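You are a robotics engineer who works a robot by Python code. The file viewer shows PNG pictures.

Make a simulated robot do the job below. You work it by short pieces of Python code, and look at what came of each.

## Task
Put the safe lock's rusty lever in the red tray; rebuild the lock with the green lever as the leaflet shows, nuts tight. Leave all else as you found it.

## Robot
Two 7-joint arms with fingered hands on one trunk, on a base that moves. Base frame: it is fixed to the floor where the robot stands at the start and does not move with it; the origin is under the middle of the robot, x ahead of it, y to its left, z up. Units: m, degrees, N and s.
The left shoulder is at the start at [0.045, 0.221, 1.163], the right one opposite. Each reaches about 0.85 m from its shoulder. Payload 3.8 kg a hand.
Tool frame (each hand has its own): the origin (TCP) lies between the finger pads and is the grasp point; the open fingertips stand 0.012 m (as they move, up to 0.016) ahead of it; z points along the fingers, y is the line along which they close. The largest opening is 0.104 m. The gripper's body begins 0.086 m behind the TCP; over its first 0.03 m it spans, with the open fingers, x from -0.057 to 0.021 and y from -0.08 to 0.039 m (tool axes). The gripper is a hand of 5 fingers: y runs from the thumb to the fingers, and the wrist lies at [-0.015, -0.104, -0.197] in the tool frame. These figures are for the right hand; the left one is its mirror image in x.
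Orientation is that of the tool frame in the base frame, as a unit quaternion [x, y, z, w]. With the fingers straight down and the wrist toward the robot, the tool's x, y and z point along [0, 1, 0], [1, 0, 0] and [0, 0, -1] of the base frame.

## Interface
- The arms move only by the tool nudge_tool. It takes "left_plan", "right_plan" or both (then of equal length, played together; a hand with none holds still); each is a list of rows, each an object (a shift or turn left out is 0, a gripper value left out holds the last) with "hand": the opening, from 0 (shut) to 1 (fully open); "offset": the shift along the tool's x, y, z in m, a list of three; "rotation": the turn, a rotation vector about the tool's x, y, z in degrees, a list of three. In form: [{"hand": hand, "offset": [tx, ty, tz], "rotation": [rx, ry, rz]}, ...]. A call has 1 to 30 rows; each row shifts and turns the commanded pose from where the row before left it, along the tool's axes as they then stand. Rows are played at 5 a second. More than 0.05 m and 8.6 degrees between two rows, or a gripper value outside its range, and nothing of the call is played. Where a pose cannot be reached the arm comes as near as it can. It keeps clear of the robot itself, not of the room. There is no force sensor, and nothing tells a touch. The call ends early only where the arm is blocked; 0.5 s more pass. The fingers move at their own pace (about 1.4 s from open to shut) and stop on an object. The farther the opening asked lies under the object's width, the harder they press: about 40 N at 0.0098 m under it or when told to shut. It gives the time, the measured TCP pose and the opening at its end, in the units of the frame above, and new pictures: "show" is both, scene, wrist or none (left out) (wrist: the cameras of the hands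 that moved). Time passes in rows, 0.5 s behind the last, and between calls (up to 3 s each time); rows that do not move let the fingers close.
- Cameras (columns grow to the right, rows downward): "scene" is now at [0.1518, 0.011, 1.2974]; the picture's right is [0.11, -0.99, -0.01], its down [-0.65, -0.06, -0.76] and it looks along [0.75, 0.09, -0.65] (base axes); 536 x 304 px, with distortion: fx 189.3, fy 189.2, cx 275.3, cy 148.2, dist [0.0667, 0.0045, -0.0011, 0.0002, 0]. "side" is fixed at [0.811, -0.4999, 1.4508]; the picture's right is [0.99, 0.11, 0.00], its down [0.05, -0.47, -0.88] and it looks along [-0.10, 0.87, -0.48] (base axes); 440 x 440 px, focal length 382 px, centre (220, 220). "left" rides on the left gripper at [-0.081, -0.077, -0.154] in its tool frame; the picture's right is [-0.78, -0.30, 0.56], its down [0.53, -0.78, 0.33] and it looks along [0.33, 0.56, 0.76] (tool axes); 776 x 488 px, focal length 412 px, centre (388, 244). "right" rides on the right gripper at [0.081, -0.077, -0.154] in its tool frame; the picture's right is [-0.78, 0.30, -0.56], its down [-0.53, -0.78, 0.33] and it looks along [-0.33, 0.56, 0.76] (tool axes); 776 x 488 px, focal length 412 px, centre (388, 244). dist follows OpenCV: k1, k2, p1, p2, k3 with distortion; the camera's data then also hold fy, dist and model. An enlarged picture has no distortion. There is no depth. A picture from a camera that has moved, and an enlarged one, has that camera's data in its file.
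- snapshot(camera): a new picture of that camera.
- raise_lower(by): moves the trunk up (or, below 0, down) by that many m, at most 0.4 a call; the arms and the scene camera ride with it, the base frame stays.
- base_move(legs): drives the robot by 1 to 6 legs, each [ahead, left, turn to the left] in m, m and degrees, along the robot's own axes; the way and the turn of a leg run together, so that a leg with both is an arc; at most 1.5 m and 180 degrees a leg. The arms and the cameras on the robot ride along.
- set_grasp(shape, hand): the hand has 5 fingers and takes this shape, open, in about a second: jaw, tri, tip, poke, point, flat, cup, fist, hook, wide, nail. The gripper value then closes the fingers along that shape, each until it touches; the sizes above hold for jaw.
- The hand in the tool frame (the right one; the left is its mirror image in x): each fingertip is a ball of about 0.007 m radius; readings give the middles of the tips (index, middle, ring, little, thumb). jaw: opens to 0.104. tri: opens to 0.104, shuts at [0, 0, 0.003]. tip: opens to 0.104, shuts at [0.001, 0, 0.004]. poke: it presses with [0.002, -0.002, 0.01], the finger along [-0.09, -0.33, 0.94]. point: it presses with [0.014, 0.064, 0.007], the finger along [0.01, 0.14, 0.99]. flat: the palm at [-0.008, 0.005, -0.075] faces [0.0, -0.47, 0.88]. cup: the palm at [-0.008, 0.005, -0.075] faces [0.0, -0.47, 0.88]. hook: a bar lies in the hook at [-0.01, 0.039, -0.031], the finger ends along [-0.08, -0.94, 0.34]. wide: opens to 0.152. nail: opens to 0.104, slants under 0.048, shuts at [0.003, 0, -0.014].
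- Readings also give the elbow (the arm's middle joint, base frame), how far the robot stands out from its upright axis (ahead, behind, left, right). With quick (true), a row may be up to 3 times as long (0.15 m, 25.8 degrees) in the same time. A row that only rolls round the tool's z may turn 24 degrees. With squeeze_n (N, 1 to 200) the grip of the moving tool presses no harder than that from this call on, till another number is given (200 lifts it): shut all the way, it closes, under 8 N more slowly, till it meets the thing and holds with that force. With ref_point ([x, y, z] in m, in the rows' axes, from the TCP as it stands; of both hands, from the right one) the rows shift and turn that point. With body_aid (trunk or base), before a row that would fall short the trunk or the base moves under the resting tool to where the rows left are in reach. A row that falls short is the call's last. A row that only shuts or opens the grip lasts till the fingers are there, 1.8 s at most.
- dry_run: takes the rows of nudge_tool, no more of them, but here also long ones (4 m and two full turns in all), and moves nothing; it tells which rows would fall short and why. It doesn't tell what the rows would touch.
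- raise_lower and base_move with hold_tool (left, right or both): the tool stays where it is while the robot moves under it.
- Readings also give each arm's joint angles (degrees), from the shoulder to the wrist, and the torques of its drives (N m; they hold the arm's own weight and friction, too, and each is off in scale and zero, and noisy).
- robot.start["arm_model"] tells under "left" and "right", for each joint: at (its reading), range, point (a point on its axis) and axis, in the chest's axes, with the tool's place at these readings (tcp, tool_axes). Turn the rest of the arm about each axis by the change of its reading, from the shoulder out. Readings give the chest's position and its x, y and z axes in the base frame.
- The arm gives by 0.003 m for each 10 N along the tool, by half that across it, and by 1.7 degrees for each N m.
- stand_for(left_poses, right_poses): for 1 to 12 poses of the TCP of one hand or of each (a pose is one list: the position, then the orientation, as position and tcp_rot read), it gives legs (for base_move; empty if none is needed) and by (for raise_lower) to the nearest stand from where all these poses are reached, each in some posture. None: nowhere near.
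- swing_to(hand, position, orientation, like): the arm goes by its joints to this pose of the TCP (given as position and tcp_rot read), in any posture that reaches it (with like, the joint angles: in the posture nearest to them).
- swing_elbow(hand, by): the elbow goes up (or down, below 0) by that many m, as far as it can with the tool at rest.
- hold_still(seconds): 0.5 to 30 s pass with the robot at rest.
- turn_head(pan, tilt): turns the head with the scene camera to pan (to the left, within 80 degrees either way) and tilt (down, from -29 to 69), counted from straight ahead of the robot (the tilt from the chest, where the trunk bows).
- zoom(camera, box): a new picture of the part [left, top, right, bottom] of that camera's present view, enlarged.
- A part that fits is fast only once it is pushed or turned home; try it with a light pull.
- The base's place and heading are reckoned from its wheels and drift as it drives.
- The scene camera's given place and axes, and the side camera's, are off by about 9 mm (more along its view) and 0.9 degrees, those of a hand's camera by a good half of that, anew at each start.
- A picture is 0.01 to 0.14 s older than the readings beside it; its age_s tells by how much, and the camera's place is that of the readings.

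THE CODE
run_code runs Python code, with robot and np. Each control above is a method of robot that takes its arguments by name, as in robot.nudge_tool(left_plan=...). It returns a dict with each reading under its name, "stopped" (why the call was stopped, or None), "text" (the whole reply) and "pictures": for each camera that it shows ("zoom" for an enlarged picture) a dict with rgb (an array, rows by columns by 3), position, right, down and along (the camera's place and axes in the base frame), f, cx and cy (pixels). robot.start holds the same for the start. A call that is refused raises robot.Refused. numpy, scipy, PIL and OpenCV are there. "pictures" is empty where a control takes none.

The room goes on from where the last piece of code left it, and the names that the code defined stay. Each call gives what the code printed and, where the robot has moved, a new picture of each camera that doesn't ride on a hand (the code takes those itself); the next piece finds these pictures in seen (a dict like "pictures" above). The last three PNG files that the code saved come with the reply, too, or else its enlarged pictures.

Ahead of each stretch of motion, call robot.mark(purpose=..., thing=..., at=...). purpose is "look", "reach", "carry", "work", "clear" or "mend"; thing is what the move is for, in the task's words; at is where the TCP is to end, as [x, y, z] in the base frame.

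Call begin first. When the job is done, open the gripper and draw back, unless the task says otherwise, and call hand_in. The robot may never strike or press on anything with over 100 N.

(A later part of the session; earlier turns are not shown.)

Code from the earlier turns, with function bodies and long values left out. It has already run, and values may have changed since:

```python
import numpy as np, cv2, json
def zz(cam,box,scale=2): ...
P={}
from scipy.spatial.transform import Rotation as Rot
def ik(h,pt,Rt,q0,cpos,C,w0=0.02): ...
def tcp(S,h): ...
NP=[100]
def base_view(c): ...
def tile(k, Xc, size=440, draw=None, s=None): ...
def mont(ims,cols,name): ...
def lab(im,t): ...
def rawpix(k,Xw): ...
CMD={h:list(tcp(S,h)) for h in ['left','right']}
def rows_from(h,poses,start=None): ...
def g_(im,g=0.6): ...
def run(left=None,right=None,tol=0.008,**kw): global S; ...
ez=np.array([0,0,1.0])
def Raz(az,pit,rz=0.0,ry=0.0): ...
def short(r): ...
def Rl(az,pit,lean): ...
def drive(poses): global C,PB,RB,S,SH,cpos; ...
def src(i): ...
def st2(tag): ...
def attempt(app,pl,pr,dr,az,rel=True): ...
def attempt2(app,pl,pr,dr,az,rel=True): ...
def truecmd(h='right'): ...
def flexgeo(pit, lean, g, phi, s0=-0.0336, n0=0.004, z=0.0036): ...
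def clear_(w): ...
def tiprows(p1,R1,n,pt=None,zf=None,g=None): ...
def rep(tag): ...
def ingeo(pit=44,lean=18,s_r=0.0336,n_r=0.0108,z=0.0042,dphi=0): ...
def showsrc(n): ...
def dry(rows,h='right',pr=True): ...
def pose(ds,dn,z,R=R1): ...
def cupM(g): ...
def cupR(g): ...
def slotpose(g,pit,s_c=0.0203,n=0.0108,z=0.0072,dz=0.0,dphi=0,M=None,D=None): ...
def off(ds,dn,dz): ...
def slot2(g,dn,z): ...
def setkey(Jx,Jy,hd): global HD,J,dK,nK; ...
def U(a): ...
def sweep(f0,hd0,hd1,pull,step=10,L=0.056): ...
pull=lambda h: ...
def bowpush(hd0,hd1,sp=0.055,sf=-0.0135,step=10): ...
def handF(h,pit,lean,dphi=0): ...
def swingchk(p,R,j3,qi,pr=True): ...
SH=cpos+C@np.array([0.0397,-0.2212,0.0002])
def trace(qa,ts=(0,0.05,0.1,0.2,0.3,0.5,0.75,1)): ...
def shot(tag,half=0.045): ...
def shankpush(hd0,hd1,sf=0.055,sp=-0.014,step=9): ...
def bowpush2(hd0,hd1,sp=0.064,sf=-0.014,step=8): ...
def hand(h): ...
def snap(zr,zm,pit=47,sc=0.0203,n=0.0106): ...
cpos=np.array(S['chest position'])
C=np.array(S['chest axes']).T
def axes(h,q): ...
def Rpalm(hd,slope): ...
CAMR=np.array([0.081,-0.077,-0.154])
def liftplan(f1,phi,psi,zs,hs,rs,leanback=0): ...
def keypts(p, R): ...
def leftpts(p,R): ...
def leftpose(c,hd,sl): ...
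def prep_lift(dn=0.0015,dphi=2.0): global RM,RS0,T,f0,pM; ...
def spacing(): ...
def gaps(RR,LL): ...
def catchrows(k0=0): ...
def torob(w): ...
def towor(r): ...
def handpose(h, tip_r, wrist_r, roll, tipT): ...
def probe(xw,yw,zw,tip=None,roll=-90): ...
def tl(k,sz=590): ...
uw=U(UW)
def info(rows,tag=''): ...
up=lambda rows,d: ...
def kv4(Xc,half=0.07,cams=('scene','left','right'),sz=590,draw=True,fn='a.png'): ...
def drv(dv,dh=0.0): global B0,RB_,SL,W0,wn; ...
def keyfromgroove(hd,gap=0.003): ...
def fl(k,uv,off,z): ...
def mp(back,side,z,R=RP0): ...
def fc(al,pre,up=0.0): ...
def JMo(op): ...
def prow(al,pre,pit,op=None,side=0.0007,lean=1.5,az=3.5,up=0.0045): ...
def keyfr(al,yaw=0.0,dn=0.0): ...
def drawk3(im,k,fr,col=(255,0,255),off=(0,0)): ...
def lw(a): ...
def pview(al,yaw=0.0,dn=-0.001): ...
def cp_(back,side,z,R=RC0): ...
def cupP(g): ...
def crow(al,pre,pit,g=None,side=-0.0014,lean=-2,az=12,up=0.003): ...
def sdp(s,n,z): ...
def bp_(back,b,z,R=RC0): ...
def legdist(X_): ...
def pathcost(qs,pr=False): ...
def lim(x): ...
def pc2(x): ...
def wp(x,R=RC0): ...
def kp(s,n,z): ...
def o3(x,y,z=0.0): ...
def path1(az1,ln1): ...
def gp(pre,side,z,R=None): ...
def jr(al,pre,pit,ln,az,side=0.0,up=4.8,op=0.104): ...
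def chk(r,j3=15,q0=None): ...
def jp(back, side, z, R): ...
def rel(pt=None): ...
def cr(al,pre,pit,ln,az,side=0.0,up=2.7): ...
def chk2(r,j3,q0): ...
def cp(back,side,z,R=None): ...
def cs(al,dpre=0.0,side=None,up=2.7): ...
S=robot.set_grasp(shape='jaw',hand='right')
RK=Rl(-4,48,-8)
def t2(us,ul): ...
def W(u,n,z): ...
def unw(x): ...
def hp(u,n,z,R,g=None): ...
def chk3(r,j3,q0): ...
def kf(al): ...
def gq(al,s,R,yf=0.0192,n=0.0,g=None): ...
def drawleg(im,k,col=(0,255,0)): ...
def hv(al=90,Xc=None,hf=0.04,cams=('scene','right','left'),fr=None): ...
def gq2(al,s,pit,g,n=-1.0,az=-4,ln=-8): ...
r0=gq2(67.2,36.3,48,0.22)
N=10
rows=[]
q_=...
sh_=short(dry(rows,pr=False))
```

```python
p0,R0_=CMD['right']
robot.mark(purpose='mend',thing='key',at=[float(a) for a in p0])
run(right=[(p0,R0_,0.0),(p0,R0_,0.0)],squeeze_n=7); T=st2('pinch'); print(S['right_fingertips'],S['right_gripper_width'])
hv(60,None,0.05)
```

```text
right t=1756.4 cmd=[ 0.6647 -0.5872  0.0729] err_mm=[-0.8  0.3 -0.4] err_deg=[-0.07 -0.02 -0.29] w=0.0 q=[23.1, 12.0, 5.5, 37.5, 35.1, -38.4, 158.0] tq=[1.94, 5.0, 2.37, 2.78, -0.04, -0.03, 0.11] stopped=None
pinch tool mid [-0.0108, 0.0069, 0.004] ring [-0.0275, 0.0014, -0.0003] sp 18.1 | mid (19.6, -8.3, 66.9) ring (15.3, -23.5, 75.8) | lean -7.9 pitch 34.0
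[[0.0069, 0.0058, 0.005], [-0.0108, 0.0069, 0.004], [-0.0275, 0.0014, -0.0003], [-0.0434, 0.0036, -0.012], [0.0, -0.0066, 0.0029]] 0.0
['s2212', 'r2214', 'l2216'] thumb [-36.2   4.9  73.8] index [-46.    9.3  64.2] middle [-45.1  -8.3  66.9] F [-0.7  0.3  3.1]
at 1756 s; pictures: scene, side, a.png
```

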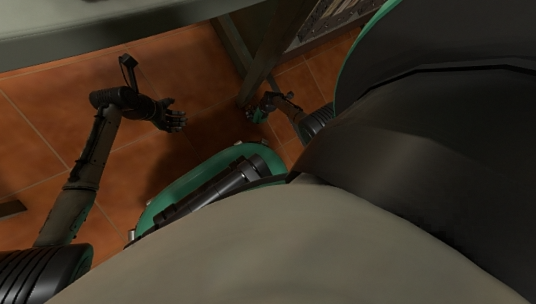

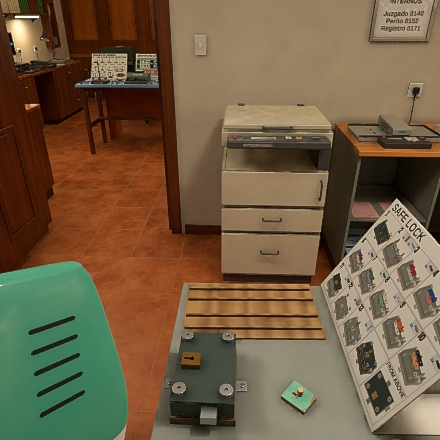

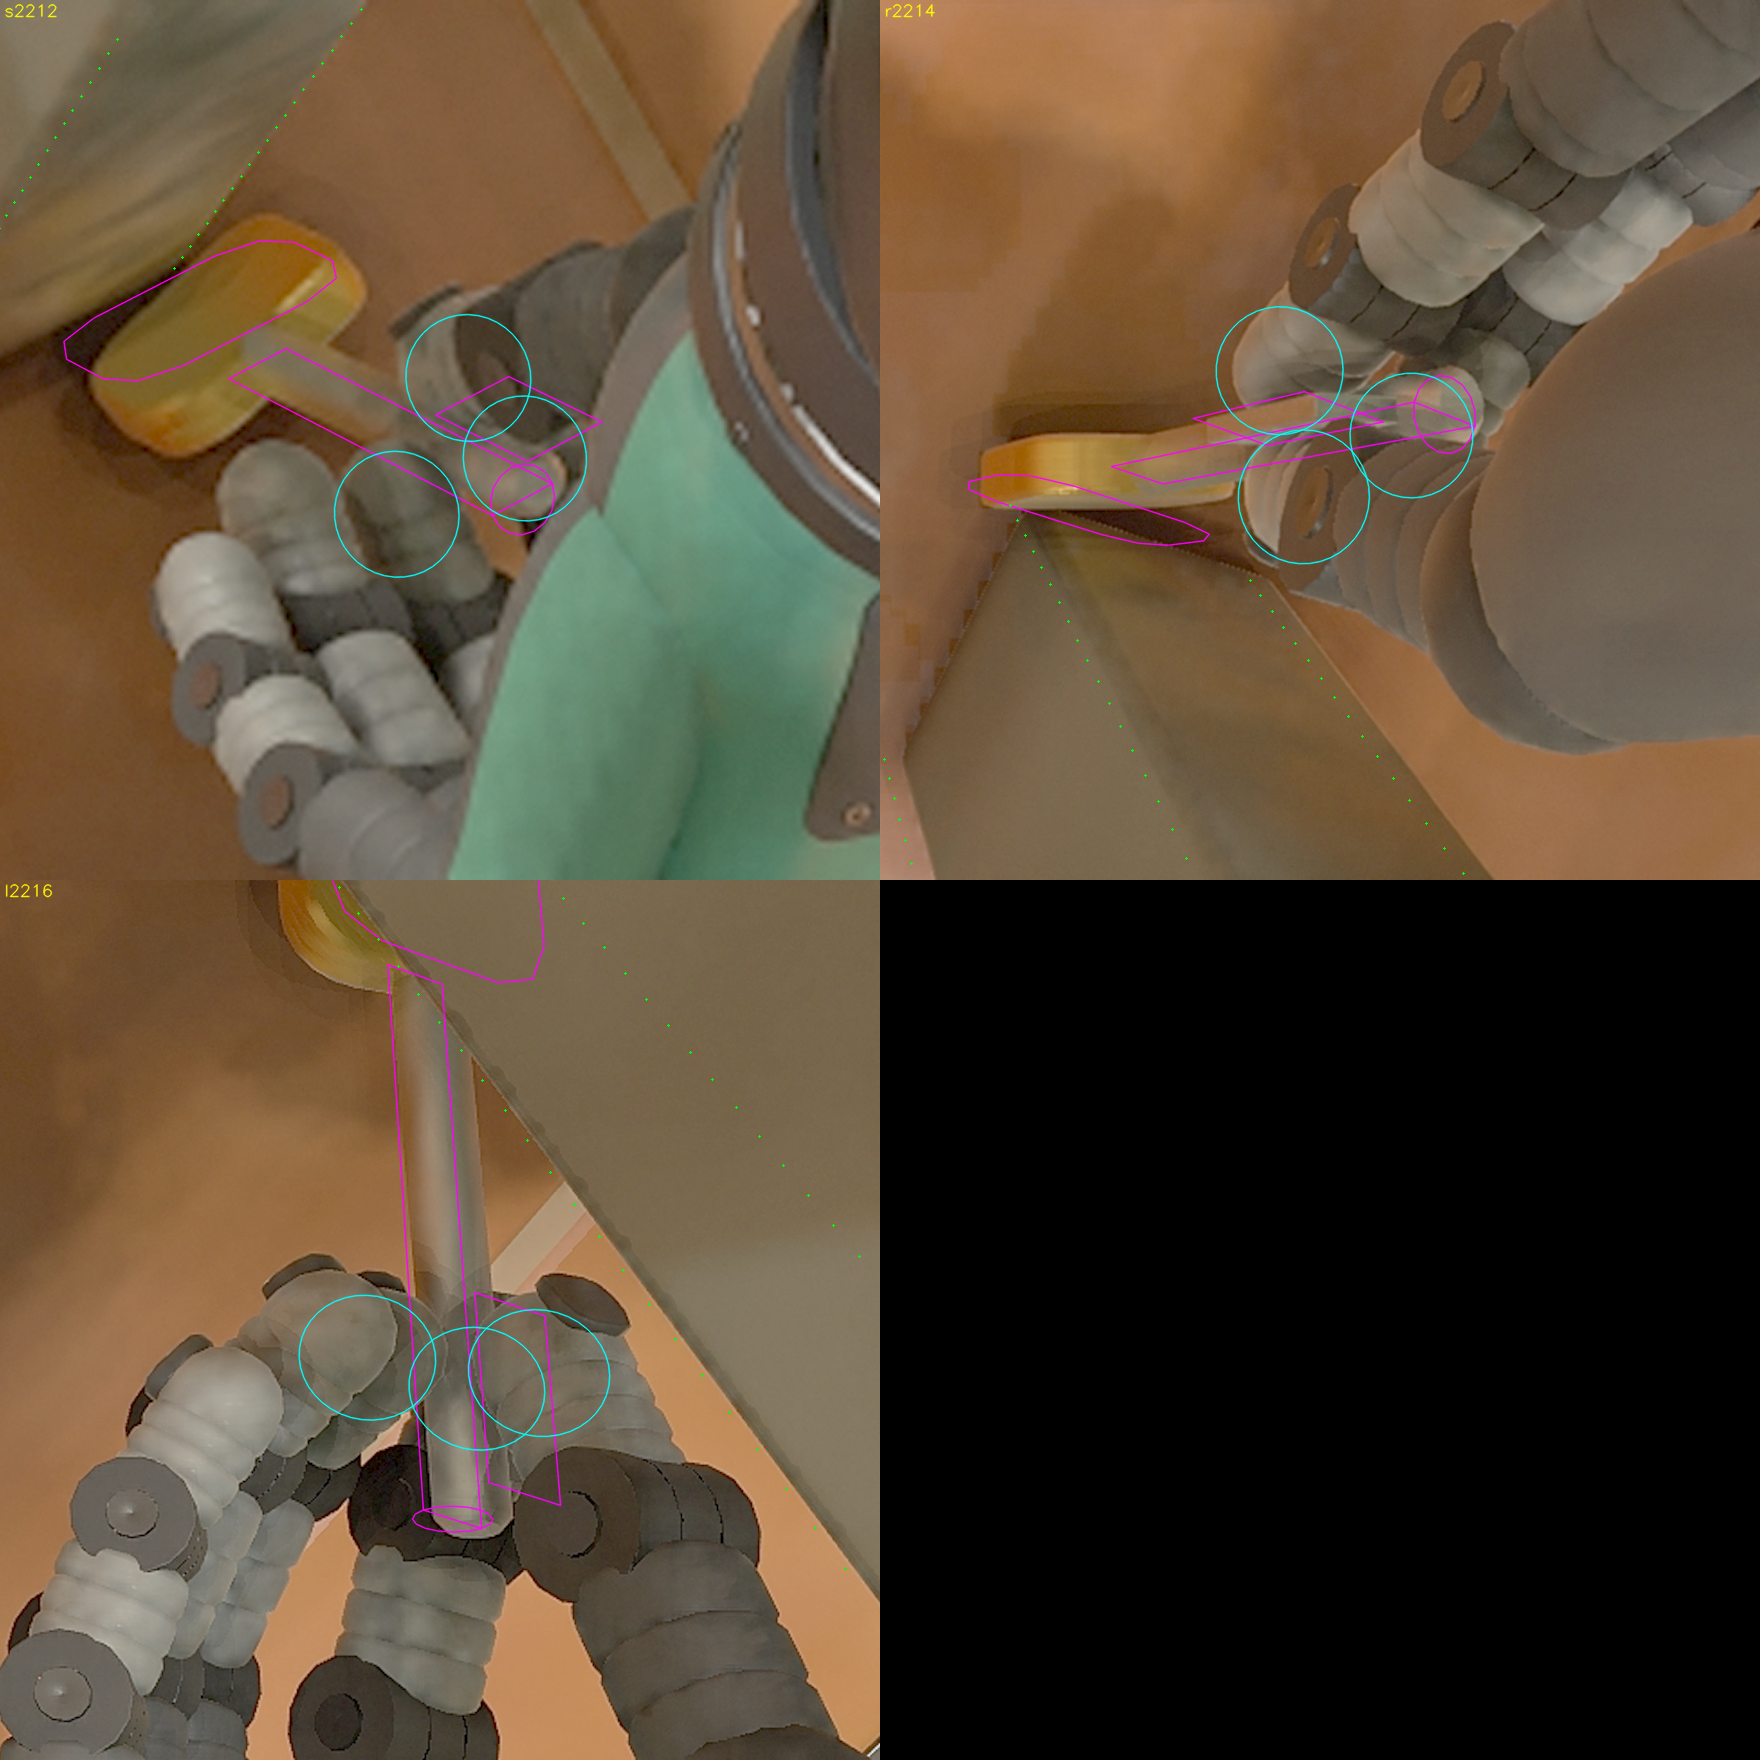

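```python
p0,R0_=CMD['right']; dl=-0.5*uw+0.866*ez
rows=[(p0+dl*d/1000,R0_,None) for d in (1.5,5,10,16,21,24)]
sh_=short(dry(rows,pr=False)); assert sh_=='OK',sh_
robot.mark(purpose='mend',thing='key',at=[float(a) for a in rows[-1][0]])
run(right=rows); T=st2('lift'); print(S['right_fingertips'],S['right_gripper_width'])
f_=kf(60); hv(60,None,0.06,fr=(f_[0]+dl*0.024,)+f_[1:])
```

```text
right t=1758.2 cmd=[ 0.6528 -0.5879  0.0937] err_mm=[ 0.1 -0.2 -0.4] err_deg=[-0.07 -0.02 -0.29] w=0.0 q=[14.5, 13.1, 4.4, 51.6, 33.9, -42.8, 164.1] tq=[0.61, 5.61, 2.91, 3.98, -0.07, -0.21, 0.11] stopped=None
lift tool mid [-0.0108, 0.0069, 0.004] ring [-0.0275, 0.0014, -0.0003] sp 18.1 | mid (30.6, -7.8, 87.7) ring (26.4, -22.9, 96.6) | lean -7.9 pitch 34.0
[[0.0069, 0.0058, 0.005], [-0.0108, 0.0069, 0.004], [-0.0275, 0.0014, -0.0003], [-0.0434, 0.0036, -0.012], [0.0, -0.0066, 0.0029]] 0.0
['s2218', 'r2220', 'l2222'] thumb [-47.3   5.4  94.6] index [-57.    9.8  85. ] middle [-56.1  -7.8  87.7] F [ 0.9  0.4 -4. ]
at 1758 s; pictures: scene, side, a.png
```

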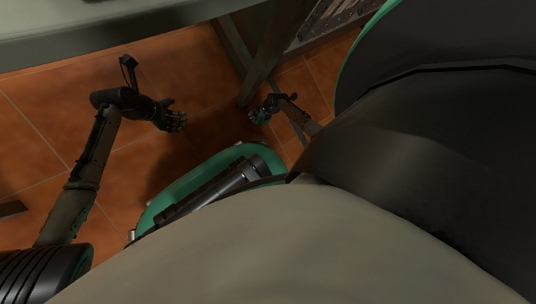

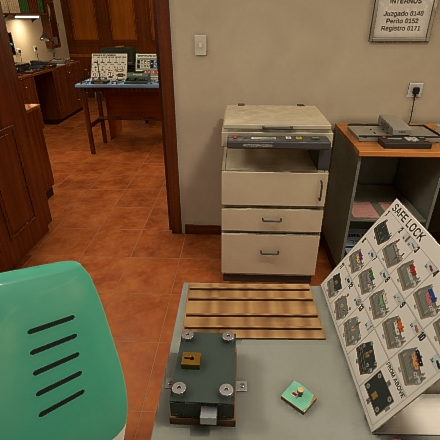

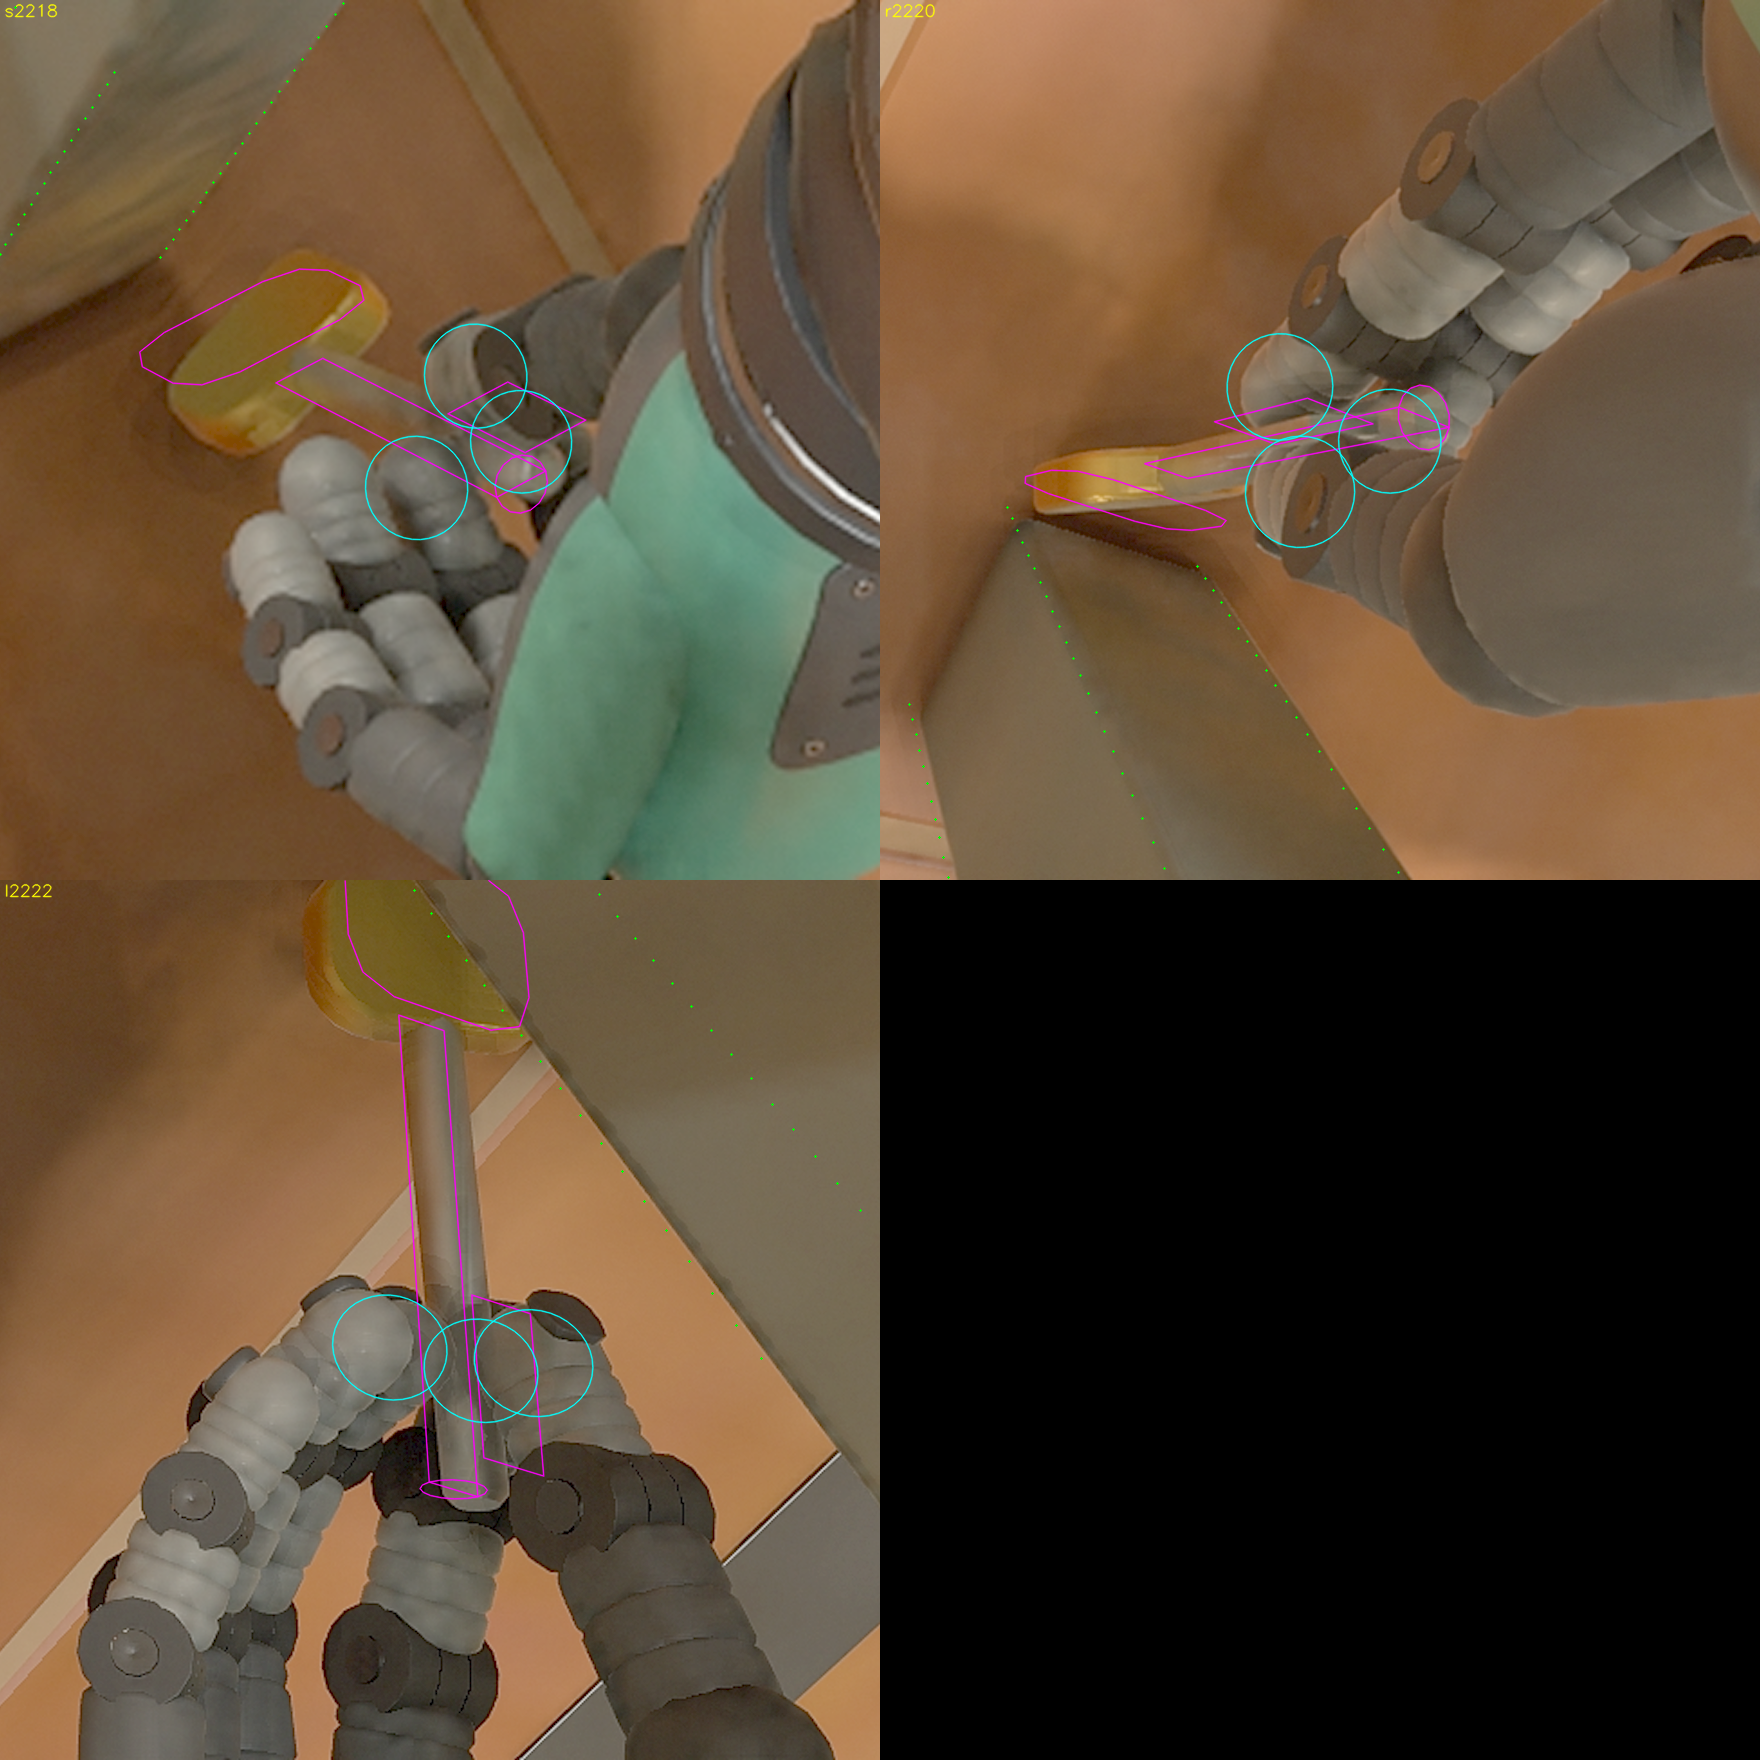

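```python
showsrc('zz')
GREF=[]
def gripview(save=True,fn='g.png'):
    p,R=tcp(S,'right')
    if not GREF:
        bk=base_view('right'); u,v,dz=rawpix(bk,p+R@np.array([0,0,0.03])); GREF.append([int(u-85),int(v-85),int(u+85),int(v+85)])
    NP[0]+=1; k='r%d'%NP[0]; P[k]=zz('right',GREF[0]); GREF.append(k)
    ims=[]
    for kk in ([GREF[1]]+GREF[2:][-1:]):
        im=np.ascontiguousarray(g_(tile(kk,None,800),0.55)); lab(im,kk)
        for x in range(0,800,50):
            for y in range(0,800,50): cv2.circle(im,(x,y),1,(0,255,0),-1)
        ims.append(im)
    mont(ims,2,fn)
gripview()
p0,R0_=CMD['right']; rows=tiprows(p0+np.array([-0.012,0.0,0.045]),Rl(14,31,-5),6,pt=np.zeros(3))
q_=np.array(S['right_joint angles'],float)
for r in rows[1::2]: q_=chk3(r,4,q_)
sh_=short(dry(rows,pr=False)); assert sh_=='OK',sh_
robot.mark(purpose='carry',thing='key',at=[0.76,-0.16,1.0])
run(right=rows)
drive([[0.20,-0.27,5.0],[0.10,-0.17,0.0]]); print(S['right_fingertips'])
gripview()
```

```text
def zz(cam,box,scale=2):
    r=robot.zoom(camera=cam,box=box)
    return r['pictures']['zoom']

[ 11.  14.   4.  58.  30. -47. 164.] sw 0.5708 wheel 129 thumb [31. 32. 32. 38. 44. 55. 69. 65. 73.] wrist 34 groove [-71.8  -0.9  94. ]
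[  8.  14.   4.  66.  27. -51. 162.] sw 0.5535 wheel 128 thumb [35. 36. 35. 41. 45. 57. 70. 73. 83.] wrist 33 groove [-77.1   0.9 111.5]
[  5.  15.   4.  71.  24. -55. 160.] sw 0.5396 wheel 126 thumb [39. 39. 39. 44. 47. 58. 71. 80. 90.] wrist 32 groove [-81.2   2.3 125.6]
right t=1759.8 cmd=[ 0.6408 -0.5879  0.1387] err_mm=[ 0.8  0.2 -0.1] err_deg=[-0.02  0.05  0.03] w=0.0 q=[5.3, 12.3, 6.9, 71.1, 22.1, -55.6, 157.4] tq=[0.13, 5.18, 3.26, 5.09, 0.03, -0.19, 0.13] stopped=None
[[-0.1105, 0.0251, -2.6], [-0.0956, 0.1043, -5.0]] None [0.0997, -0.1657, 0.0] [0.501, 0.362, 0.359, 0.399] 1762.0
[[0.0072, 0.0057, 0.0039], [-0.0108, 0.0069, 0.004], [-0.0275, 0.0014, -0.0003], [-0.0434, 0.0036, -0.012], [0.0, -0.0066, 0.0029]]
at 1762 s; pictures: scene, side, g.png
```

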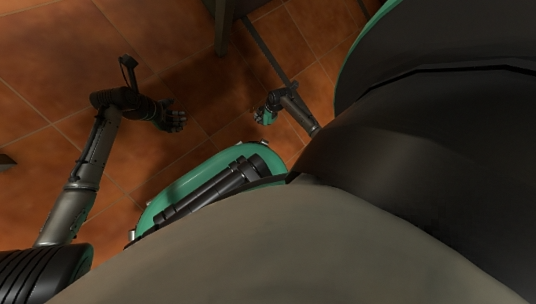

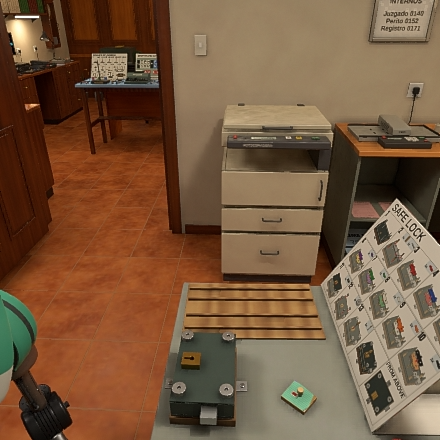

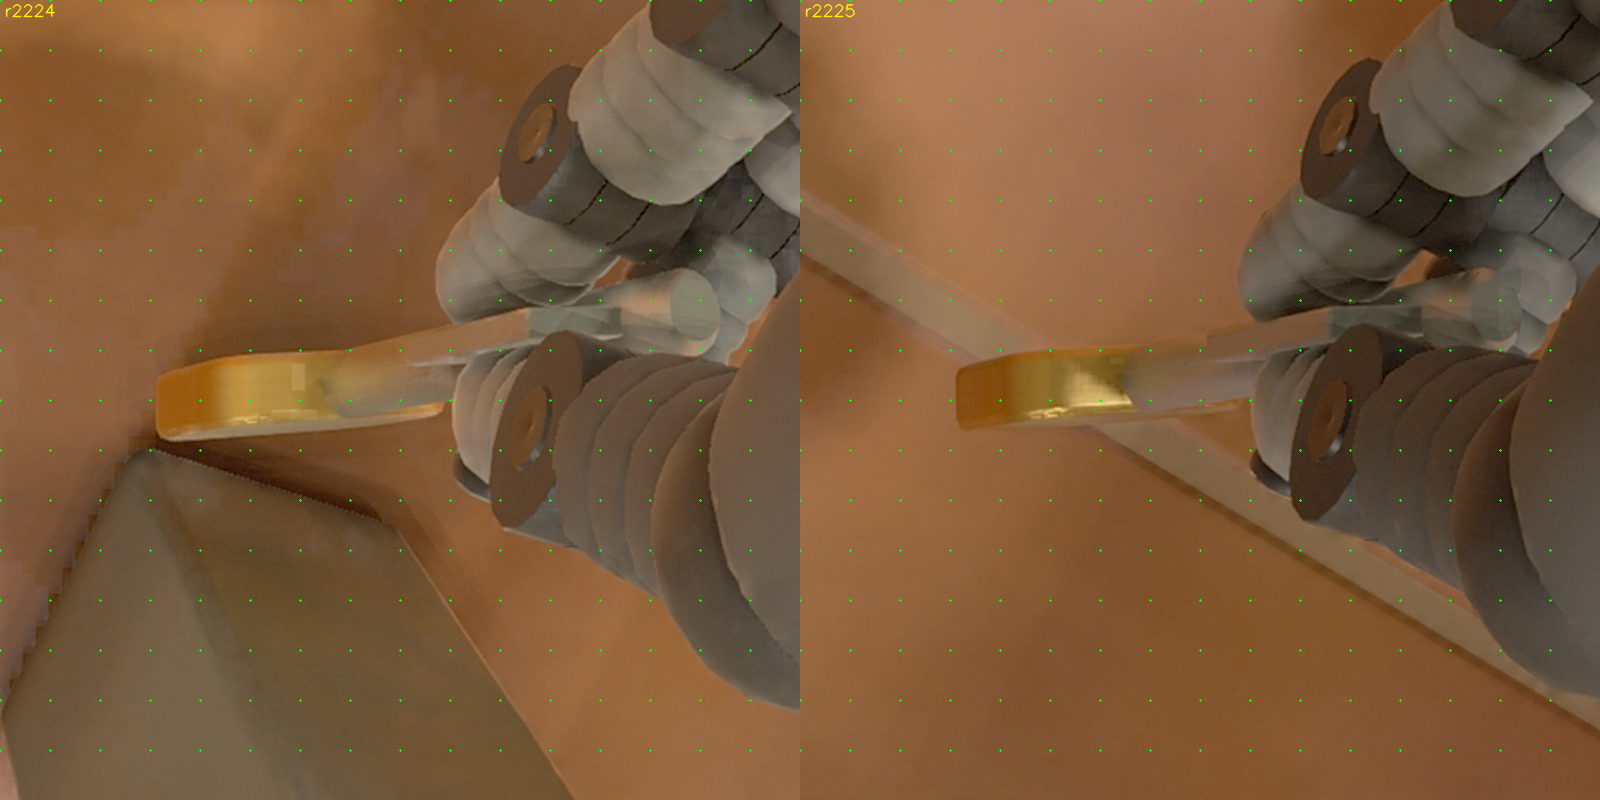

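```python
pR,RR=CMD['right']; pL,RL_=CMD['left']; B_=np.array([0.0997,-0.1657,0])
print(np.round(pR,3),np.round(pL,3))
pR1=B_+np.array([0.43,-0.23,0.43]); pL1=B_+np.array([0.42,0.25,0.50]); RST=Raz(180,0); RL1=Raz(180,-10)
N=30; rr=[]; ll=[]; dR=Rot.from_matrix(RR@Rl(6.4,31,-5).T).as_rotvec(); rvl=Rot.from_matrix(RL1@RL_.T).as_rotvec(); print('left turn',np.degrees(np.linalg.norm(rvl)),np.degrees(dR))
for i in range(1,N+1):
    t=i/N; s_=0.6*t+0.4*(0.5-0.5*np.cos(np.pi*t))
    az=6.4+(180-6.4)*s_; pit=np.interp(s_,[0,0.45,1],[31,6,-6]); ln=-5*max(0,1-s_/0.4)
    rr.append((pR+(pR1-pR)*s_+np.array([0.02,0,0.03])*np.sin(np.pi*s_),Rot.from_rotvec(dR*(1-s_)).as_matrix()@Rl(az,pit,ln),None))
    s2=min(1,s_*1.25); ll.append((pL+(pL1-pL)*s2,Rot.from_rotvec(rvl*s2).as_matrix()@RL_,None))
qa=np.array(S['right_joint angles'],float); qb=np.array(S['left_joint angles'],float)
for a_,b_ in list(zip(rr,ll))[2::3]:
    qa,e=ik('right',a_[0],a_[1],qa,cpos,C); qb,e2=ik('left',b_[0],b_[1],qb,cpos,C)
    print(qa.round(),round(e,1),qb.round(),round(e2,1),'cam',np.round(a_[0]+a_[1]@CAMR,2),'key end',np.round(a_[0]+a_[1]@np.array([0,0,0.08])-B_,2))
r=robot.dry_run(right_plan=rows_from('right',rr),left_plan=rows_from('left',ll)); print(r['text'][:500])
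```

```text
[ 0.388 -0.514  0.137] [ 0.485 -0.26   0.251]
left turn 91.8624355776311 [ 0.1152 -0.0288  0.0689]
[  5.  15.   2.  79.  18. -64. 155.] 0.0 [ 36.   9. -45.  76.  33. -71.  87.] 0.0 cam [ 0.43 -0.6   0.33] key end [ 0.34 -0.32  0.09]
[  6.  19.  -4.  86.  13. -75. 151.] 0.0 [ 34.  16. -46.  90.  28. -75.  87.] 0.0 cam [ 0.48 -0.56  0.36] key end [ 0.34 -0.31  0.12]
[  8.  24. -12.  94.   7. -84. 144.] 0.0 [ 32.  25. -47. 104.  23. -78.  86.] 0.0 cam [ 0.53 -0.51  0.4 ] key end [ 0.35 -0.3   0.16]
[ 10.  29. -21. 102.  -1. -91. 136.] 0.0 [ 30.  35. -47. 117.  17. -78.  84.] 0.0 cam [ 0.55 -0.45  0.44] key end [ 0.36 -0.29  0.2 ]
[ 12.  35. -29. 110.  -7. -94. 125.] 0.0 [ 27.  48. -46. 128.  11. -76.  82.] 0.0 cam [ 0.56 -0.39  0.47] key end [ 0.38 -0.28  0.23]
[ 14.  42. -35. 118. -11. -91. 114.] 0.0 [ 22.  63. -43. 138.   4. -69.  82.] 0.0 cam [ 0.54 -0.34  0.5 ] key end [ 0.39 -0.27  0.27]
[ 14.  50. -39. 124. -14. -85. 104.] 0.0 [ 35.  83. -59. 142.  -7. -57.  95.] 11.3 cam [ 0.51 -0.31  0.53] key end [ 0.41 -0.26  0.3 ]
[ 15.  58. -42. 130. -15. -75.  96.] 0.0 [ 58.  93. -84. 142. -20. -48. 104.] 20.1 cam [ 0.48 -0.3   0.55] key end [ 0.42 -0.25  0.32]
[ 15.  66. -42. 133. -15. -65.  89.] 0.0 [  76.   93. -103.  142.  -20.  -48.  103.] 20.1 cam [ 0.45 -0.31  0.56] key end [ 0.43 -0.24  0.34]
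[ 16.  72. -43. 135. -14. -55.  85.] 0.0 [  90.   93. -116.  142.  -20.  -48.  102.] 20.1 cam [ 0.44 -0.31  0.58] key end [ 0.44 -0.23  0.35]
left hand would fall short: row 21, 22, 23 (row 21: joint 4 at its end (1 is at the shoulder); short by 0.007 m and 1.0 degrees; the last pose is in reach with the trunk moved by 0.05 m; with body_aid the robot looks for a place from which the rows are in reach)
left fingertips at the last pose, as now bent (base frame): [[0.549, 0.076, 0.523], [0.554, 0.094, 0.517], [0.548, 0.112, 0.521], [0.535, 0.131, 0.534], [0.561, 0.034, 0.55]]
right fingertips at the last pose, as now bent (base frame): [
at 1762 s; pictures: scene, side
```

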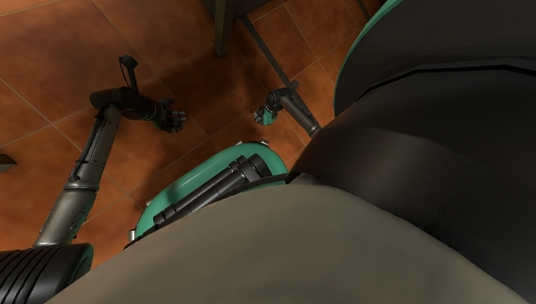

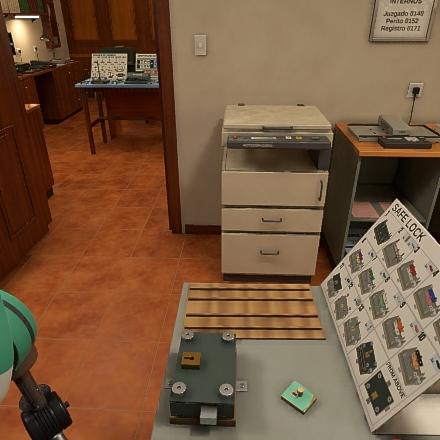

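```python
pR1=B_+np.array([0.42,-0.26,0.31]); pL1=B_+np.array([0.43,0.24,0.31])
rr=[]; ll=[]
for i in range(1,N+1):
    t=i/N; s_=0.6*t+0.4*(0.5-0.5*np.cos(np.pi*t))
    az=6.4+(180-6.4)*s_; pit=np.interp(s_,[0,0.45,1],[31,6,-4]); ln=-5*max(0,1-s_/0.4)
    rr.append((pR+(pR1-pR)*s_+np.array([0.03,0,0.015])*np.sin(np.pi*s_),Rot.from_rotvec(dR*(1-s_)).as_matrix()@Rl(az,pit,ln),None))
    s2=min(1,s_*1.2); ll.append((pL+(pL1-pL)*s2+np.array([0.03,0,0])*np.sin(np.pi*s2),Rot.from_rotvec(rvl*s2).as_matrix()@RL_,None))
qa=np.array(S['right_joint angles'],float); qb=np.array(S['left_joint angles'],float)
for a_,b_ in list(zip(rr,ll))[2::3]:
    qa,e=ik('right',a_[0],a_[1],qa,cpos,C); qb,e2=ik('left',b_[0],b_[1],qb,cpos,C)
    print(qa.round(),round(e,1),qb.round(),round(e2,1),'cam',np.round(a_[0]+a_[1]@CAMR,2),'key end',np.round(a_[0]+a_[1]@np.array([0,0,0.08])-B_,2))
r=robot.dry_run(right_plan=rows_from('right',rr),left_plan=rows_from('left',ll)); print(r['text'][:200]); assert 'fall short' not in r['text']
robot.mark(purpose='carry',thing='key',at=[0.76,-0.16,1.0])
run(right=rr,left=ll); print(S['right_fingertips'],S['left_elbow'],S['right_elbow'],S['stands out'])
gripview()
```

```text
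[  7.  15.   2.  75.  18. -63. 154.] 0.0 [ 39.   6. -45.  69.  34. -68.  84.] 0.0 cam [ 0.43 -0.6   0.32] key end [ 0.34 -0.33  0.08]
[ 10.  18.  -5.  78.  13. -70. 149.] 0.0 [ 38.  12. -46.  77.  30. -69.  83.] 0.0 cam [ 0.48 -0.57  0.34] key end [ 0.35 -0.31  0.1 ]
[ 13.  21. -13.  82.   5. -77. 143.] 0.0 [ 37.  18. -48.  85.  24. -68.  81.] 0.0 cam [ 0.53 -0.52  0.36] key end [ 0.36 -0.31  0.12]
[ 15.  25. -22.  87.  -3. -82. 135.] 0.0 [ 35.  26. -49.  93.  17. -65.  79.] 0.0 cam [ 0.56 -0.46  0.38] key end [ 0.37 -0.3   0.14]
[ 16.  29. -30.  92. -10. -82. 126.] 0.0 [ 32.  35. -50. 100.   8. -61.  78.] 0.0 cam [ 0.56 -0.4   0.4 ] key end [ 0.38 -0.3   0.16]
[ 16.  36. -37.  98. -14. -77. 116.] 0.0 [ 27.  43. -50. 106.  -4. -54.  80.] 0.0 cam [ 0.54 -0.36  0.42] key end [ 0.4  -0.29  0.18]
[ 16.  44. -42. 104. -18. -69. 107.] 0.0 [ 21.  51. -49. 109. -19. -46.  85.] 0.0 cam [ 0.51 -0.34  0.43] key end [ 0.41 -0.28  0.2 ]
[ 16.  51. -45. 108. -21. -60. 100.] 0.0 [ 14.  56. -46. 109. -37. -40.  95.] 0.0 cam [ 0.48 -0.33  0.44] key end [ 0.41 -0.27  0.21]
[ 17.  57. -48. 110. -23. -50.  95.] 0.0 [ 14.  56. -46. 109. -37. -40.  95.] 0.0 cam [ 0.45 -0.34  0.45] key end [ 0.42 -0.27  0.22]
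[ 18.  61. -49. 111. -25. -41.  91.] 0.0 [ 14.  56. -46. 109. -37. -40.  95.] 0.0 cam [ 0.43 -0.34  0.46] key end [ 0.43 -0.26  0.23]
every row is in reach
left fingertips at the last pose, as now bent (base frame): [[0.559, 0.066, 0.333], [0.565, 0.084, 0.327], [0.558, 0.102, 0.33], [0.545, 0.121, 0.343], [0.571, 0.024, 0.36]]
righ
left t=1768.5 cmd=[0.5297 0.0743 0.31  ] err_mm=[-0.4 -0.9 -0.4] err_deg=[-0.04  0.1   0.4 ] w=0.0398 q=[14.0, 55.4, -45.8, 108.5, -36.7, -40.4, 94.2] tq=[3.55, 5.73, 4.39, 5.27, -0.7, 0.05, 0.18] stopped=None
right t=1768.5 cmd=[ 0.5197 -0.4257  0.31  ] err_mm=[1.3 1.1 2. ] err_deg=[ 0.08 -0.13 -0.08] w=0.0 q=[17.8, 61.2, -49.3, 111.1, -25.0, -41.1, 90.5] tq=[3.34, 8.32, 6.66, 6.11, -0.88, 0.19, 0.15] stopped=None
[[0.0072, 0.0057, 0.0039], [-0.0108, 0.0069, 0.004], [-0.0275, 0.0014, -0.0003], [-0.0434, 0.0036, -0.012], [0.0, -0.0066, 0.0029]] [0.2193, 0.2803, 0.69] [0.2402, -0.637, 0.7128] [0.498, 0.362, 0.528, 0.544]
at 1769 s; pictures: scene, side, g.png
```

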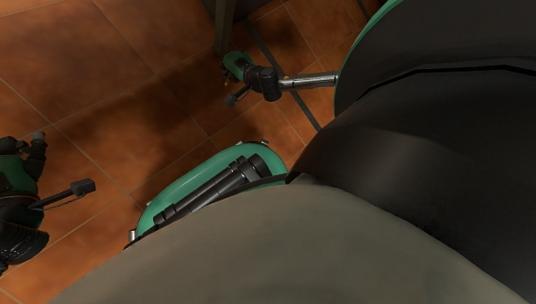

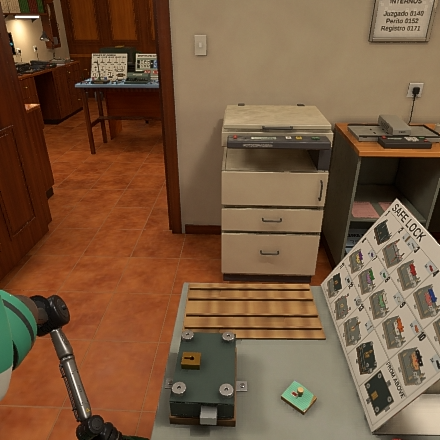

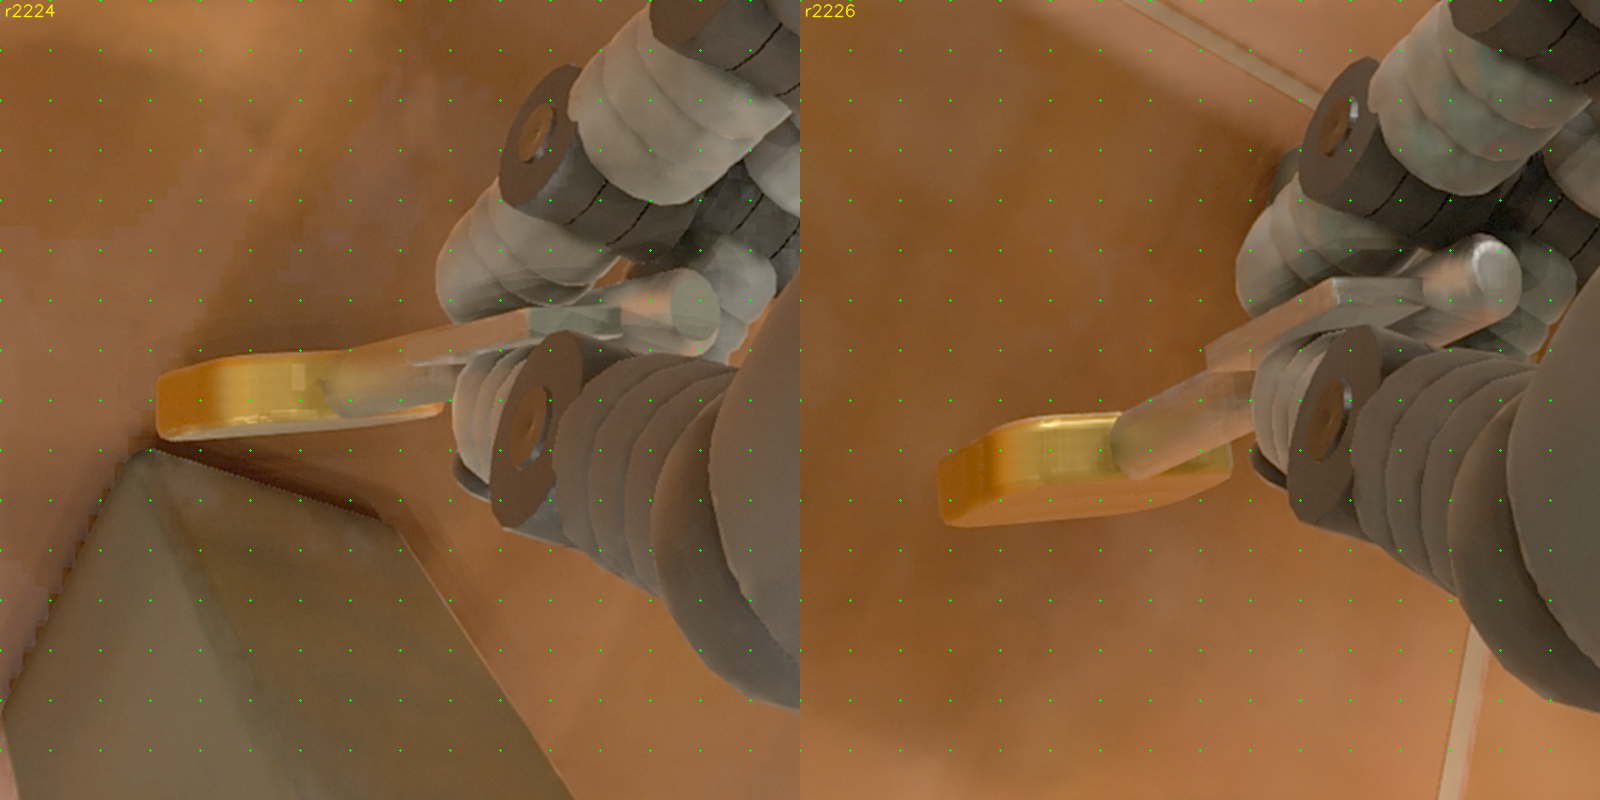

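```python
robot.mark(purpose='carry',thing='key',at=[0.76,-0.16,1.0])
S=robot.raise_lower(by=0.321); print(S['stopped'],S['trunk travel left (down, up)'],S['chest position'],S['right_position'],S['left_position'],S['right_joint angles'],S['left_joint angles'])
S=robot.turn_head(pan=0,tilt=36)
def sync():
    global C,cpos,SH
    for h in ('left','right'): CMD[h]=[x.copy() for x in tcp(S,h)]
    C=np.array(S['chest axes']).T; cpos=np.array(S['chest position']); SH=cpos+C@np.array([0.0397,-0.2212,0.0002])
sync(); print(S['right_fingertips']); gripview()
```

```text
None [-0.322, 0.134] [0.0859, -0.1697, 1.2502] [0.5208, -0.4251, 0.6308] [0.5294, 0.0741, 0.6305] [0.5, 33.9, -33.2, 80.8, -5.2, -28.3, 50.5] [-2.3, 27.2, -27.4, 78.4, -17.1, -22.6, 53.2]
[[0.0063, 0.0061, 0.005], [-0.0113, 0.0063, 0.0027], [-0.0275, 0.0014, -0.0003], [-0.0434, 0.0036, -0.012], [0.0, -0.0066, 0.0029]]
at 1774 s; pictures: scene, side, g.png
```

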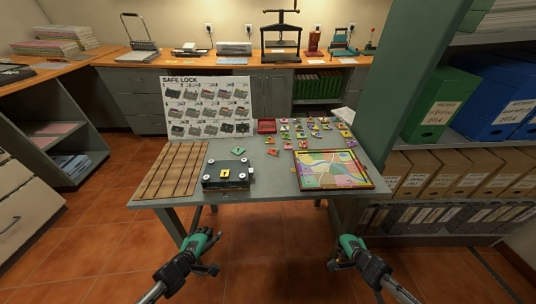

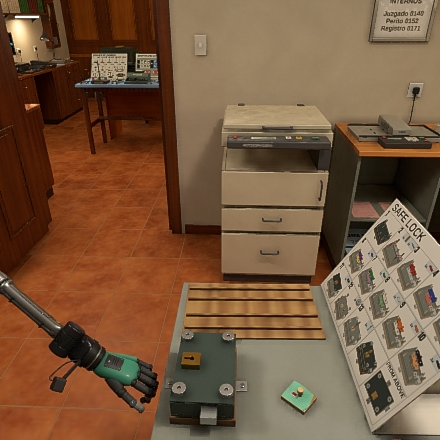

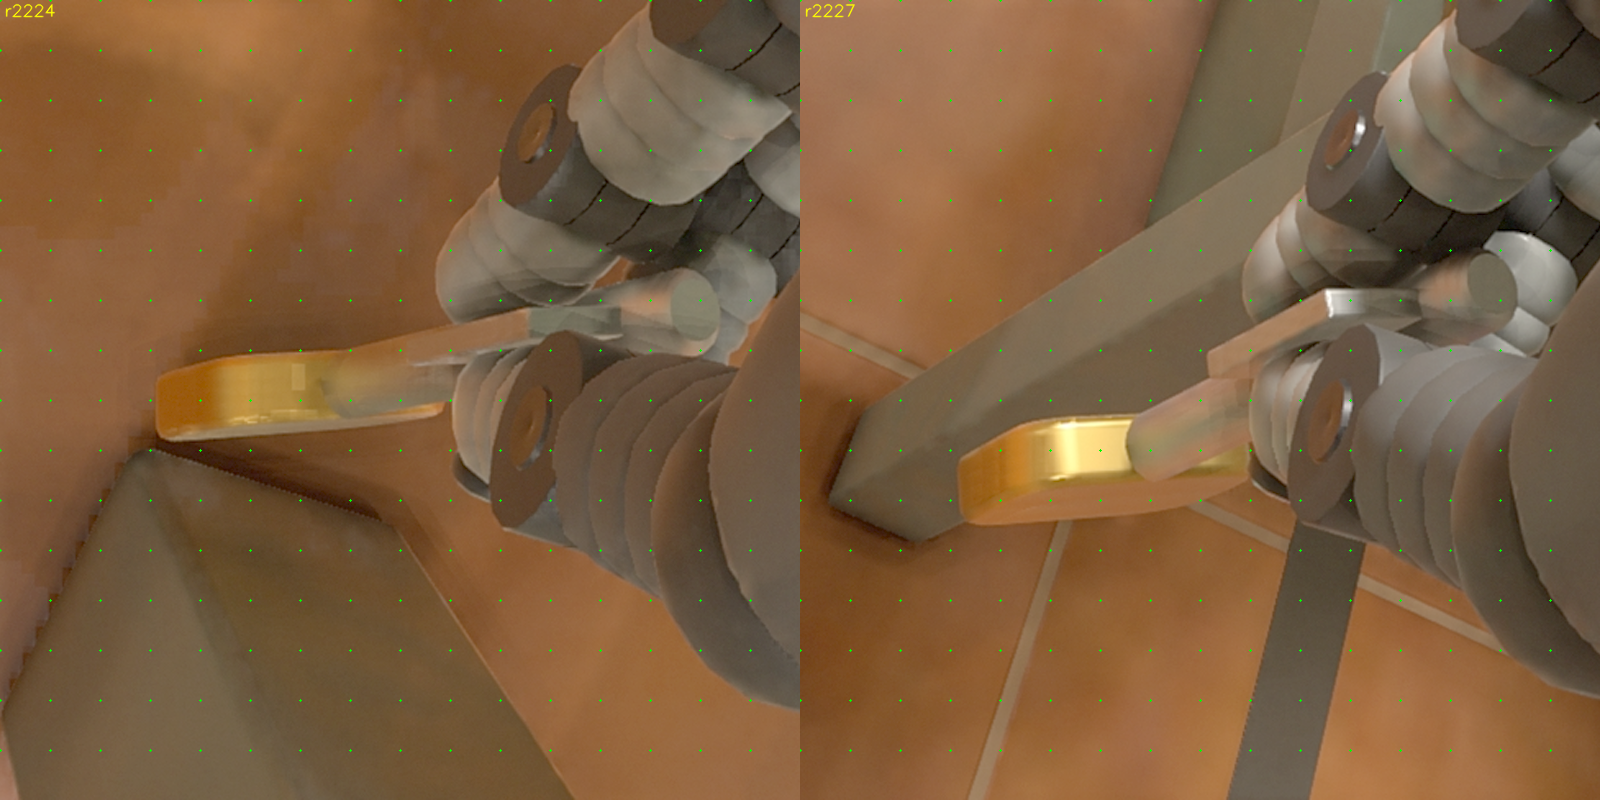

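```python
pR,RR=CMD['right']; pL,RL_=CMD['left']
pR1=B_+np.array([0.43,-0.10,0.95]); pL1=B_+np.array([0.40,0.27,1.03]); RR1=Raz(180,-4); RL1=Raz(180,-12)
N=16; rr=[]; ll=[]; rvr=Rot.from_matrix(RR1@RR.T).as_rotvec(); rvl=Rot.from_matrix(RL1@RL_.T).as_rotvec()
for i in range(1,N+1):
    t=i/N; s_=0.35*t+0.65*(0.5-0.5*np.cos(np.pi*t))
    rr.append((pR+(pR1-pR)*s_,Rot.from_rotvec(rvr*s_).as_matrix()@RR,None)); ll.append((pL+(pL1-pL)*s_,Rot.from_rotvec(rvl*s_).as_matrix()@RL_,None))
r=robot.dry_run(right_plan=rows_from('right',rr),left_plan=rows_from('left',ll)); print(r['text'][:300]); assert 'fall short' not in r['text']
run(right=rr,left=ll); print(S['stands out'],S['left_elbow'],S['right_elbow'])
drive([[0.3228,-0.1016,-0.3]]); sync(); print(S['right_position'],S['left_position'],S['right_fingertips']); gripview()
```

```text
left hand would fall short: row 16 (row 16: joint 4 at its end (1 is at the shoulder); short by 0.011 m and 0.0 degrees; the last pose is in reach with the trunk moved by 0.05 m; with body_aid the robot looks for a place from which the rows are in reach)
left fingertips at the last pose, as now bent
Traceback (most recent call last):
  File "code705", line 7, in <module>
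    r=robot.dry_run(right_plan=rows_from('right',rr),left_plan=rows_from('left',ll)); print(r['text'][:300]); assert 'fall short' not in r['text']
                                                                                                                     ^^^^^^^^^^^^^^^^^^^^^^^^^^^^^
AssertionError
at 1774 s; pictures: scene, side
```

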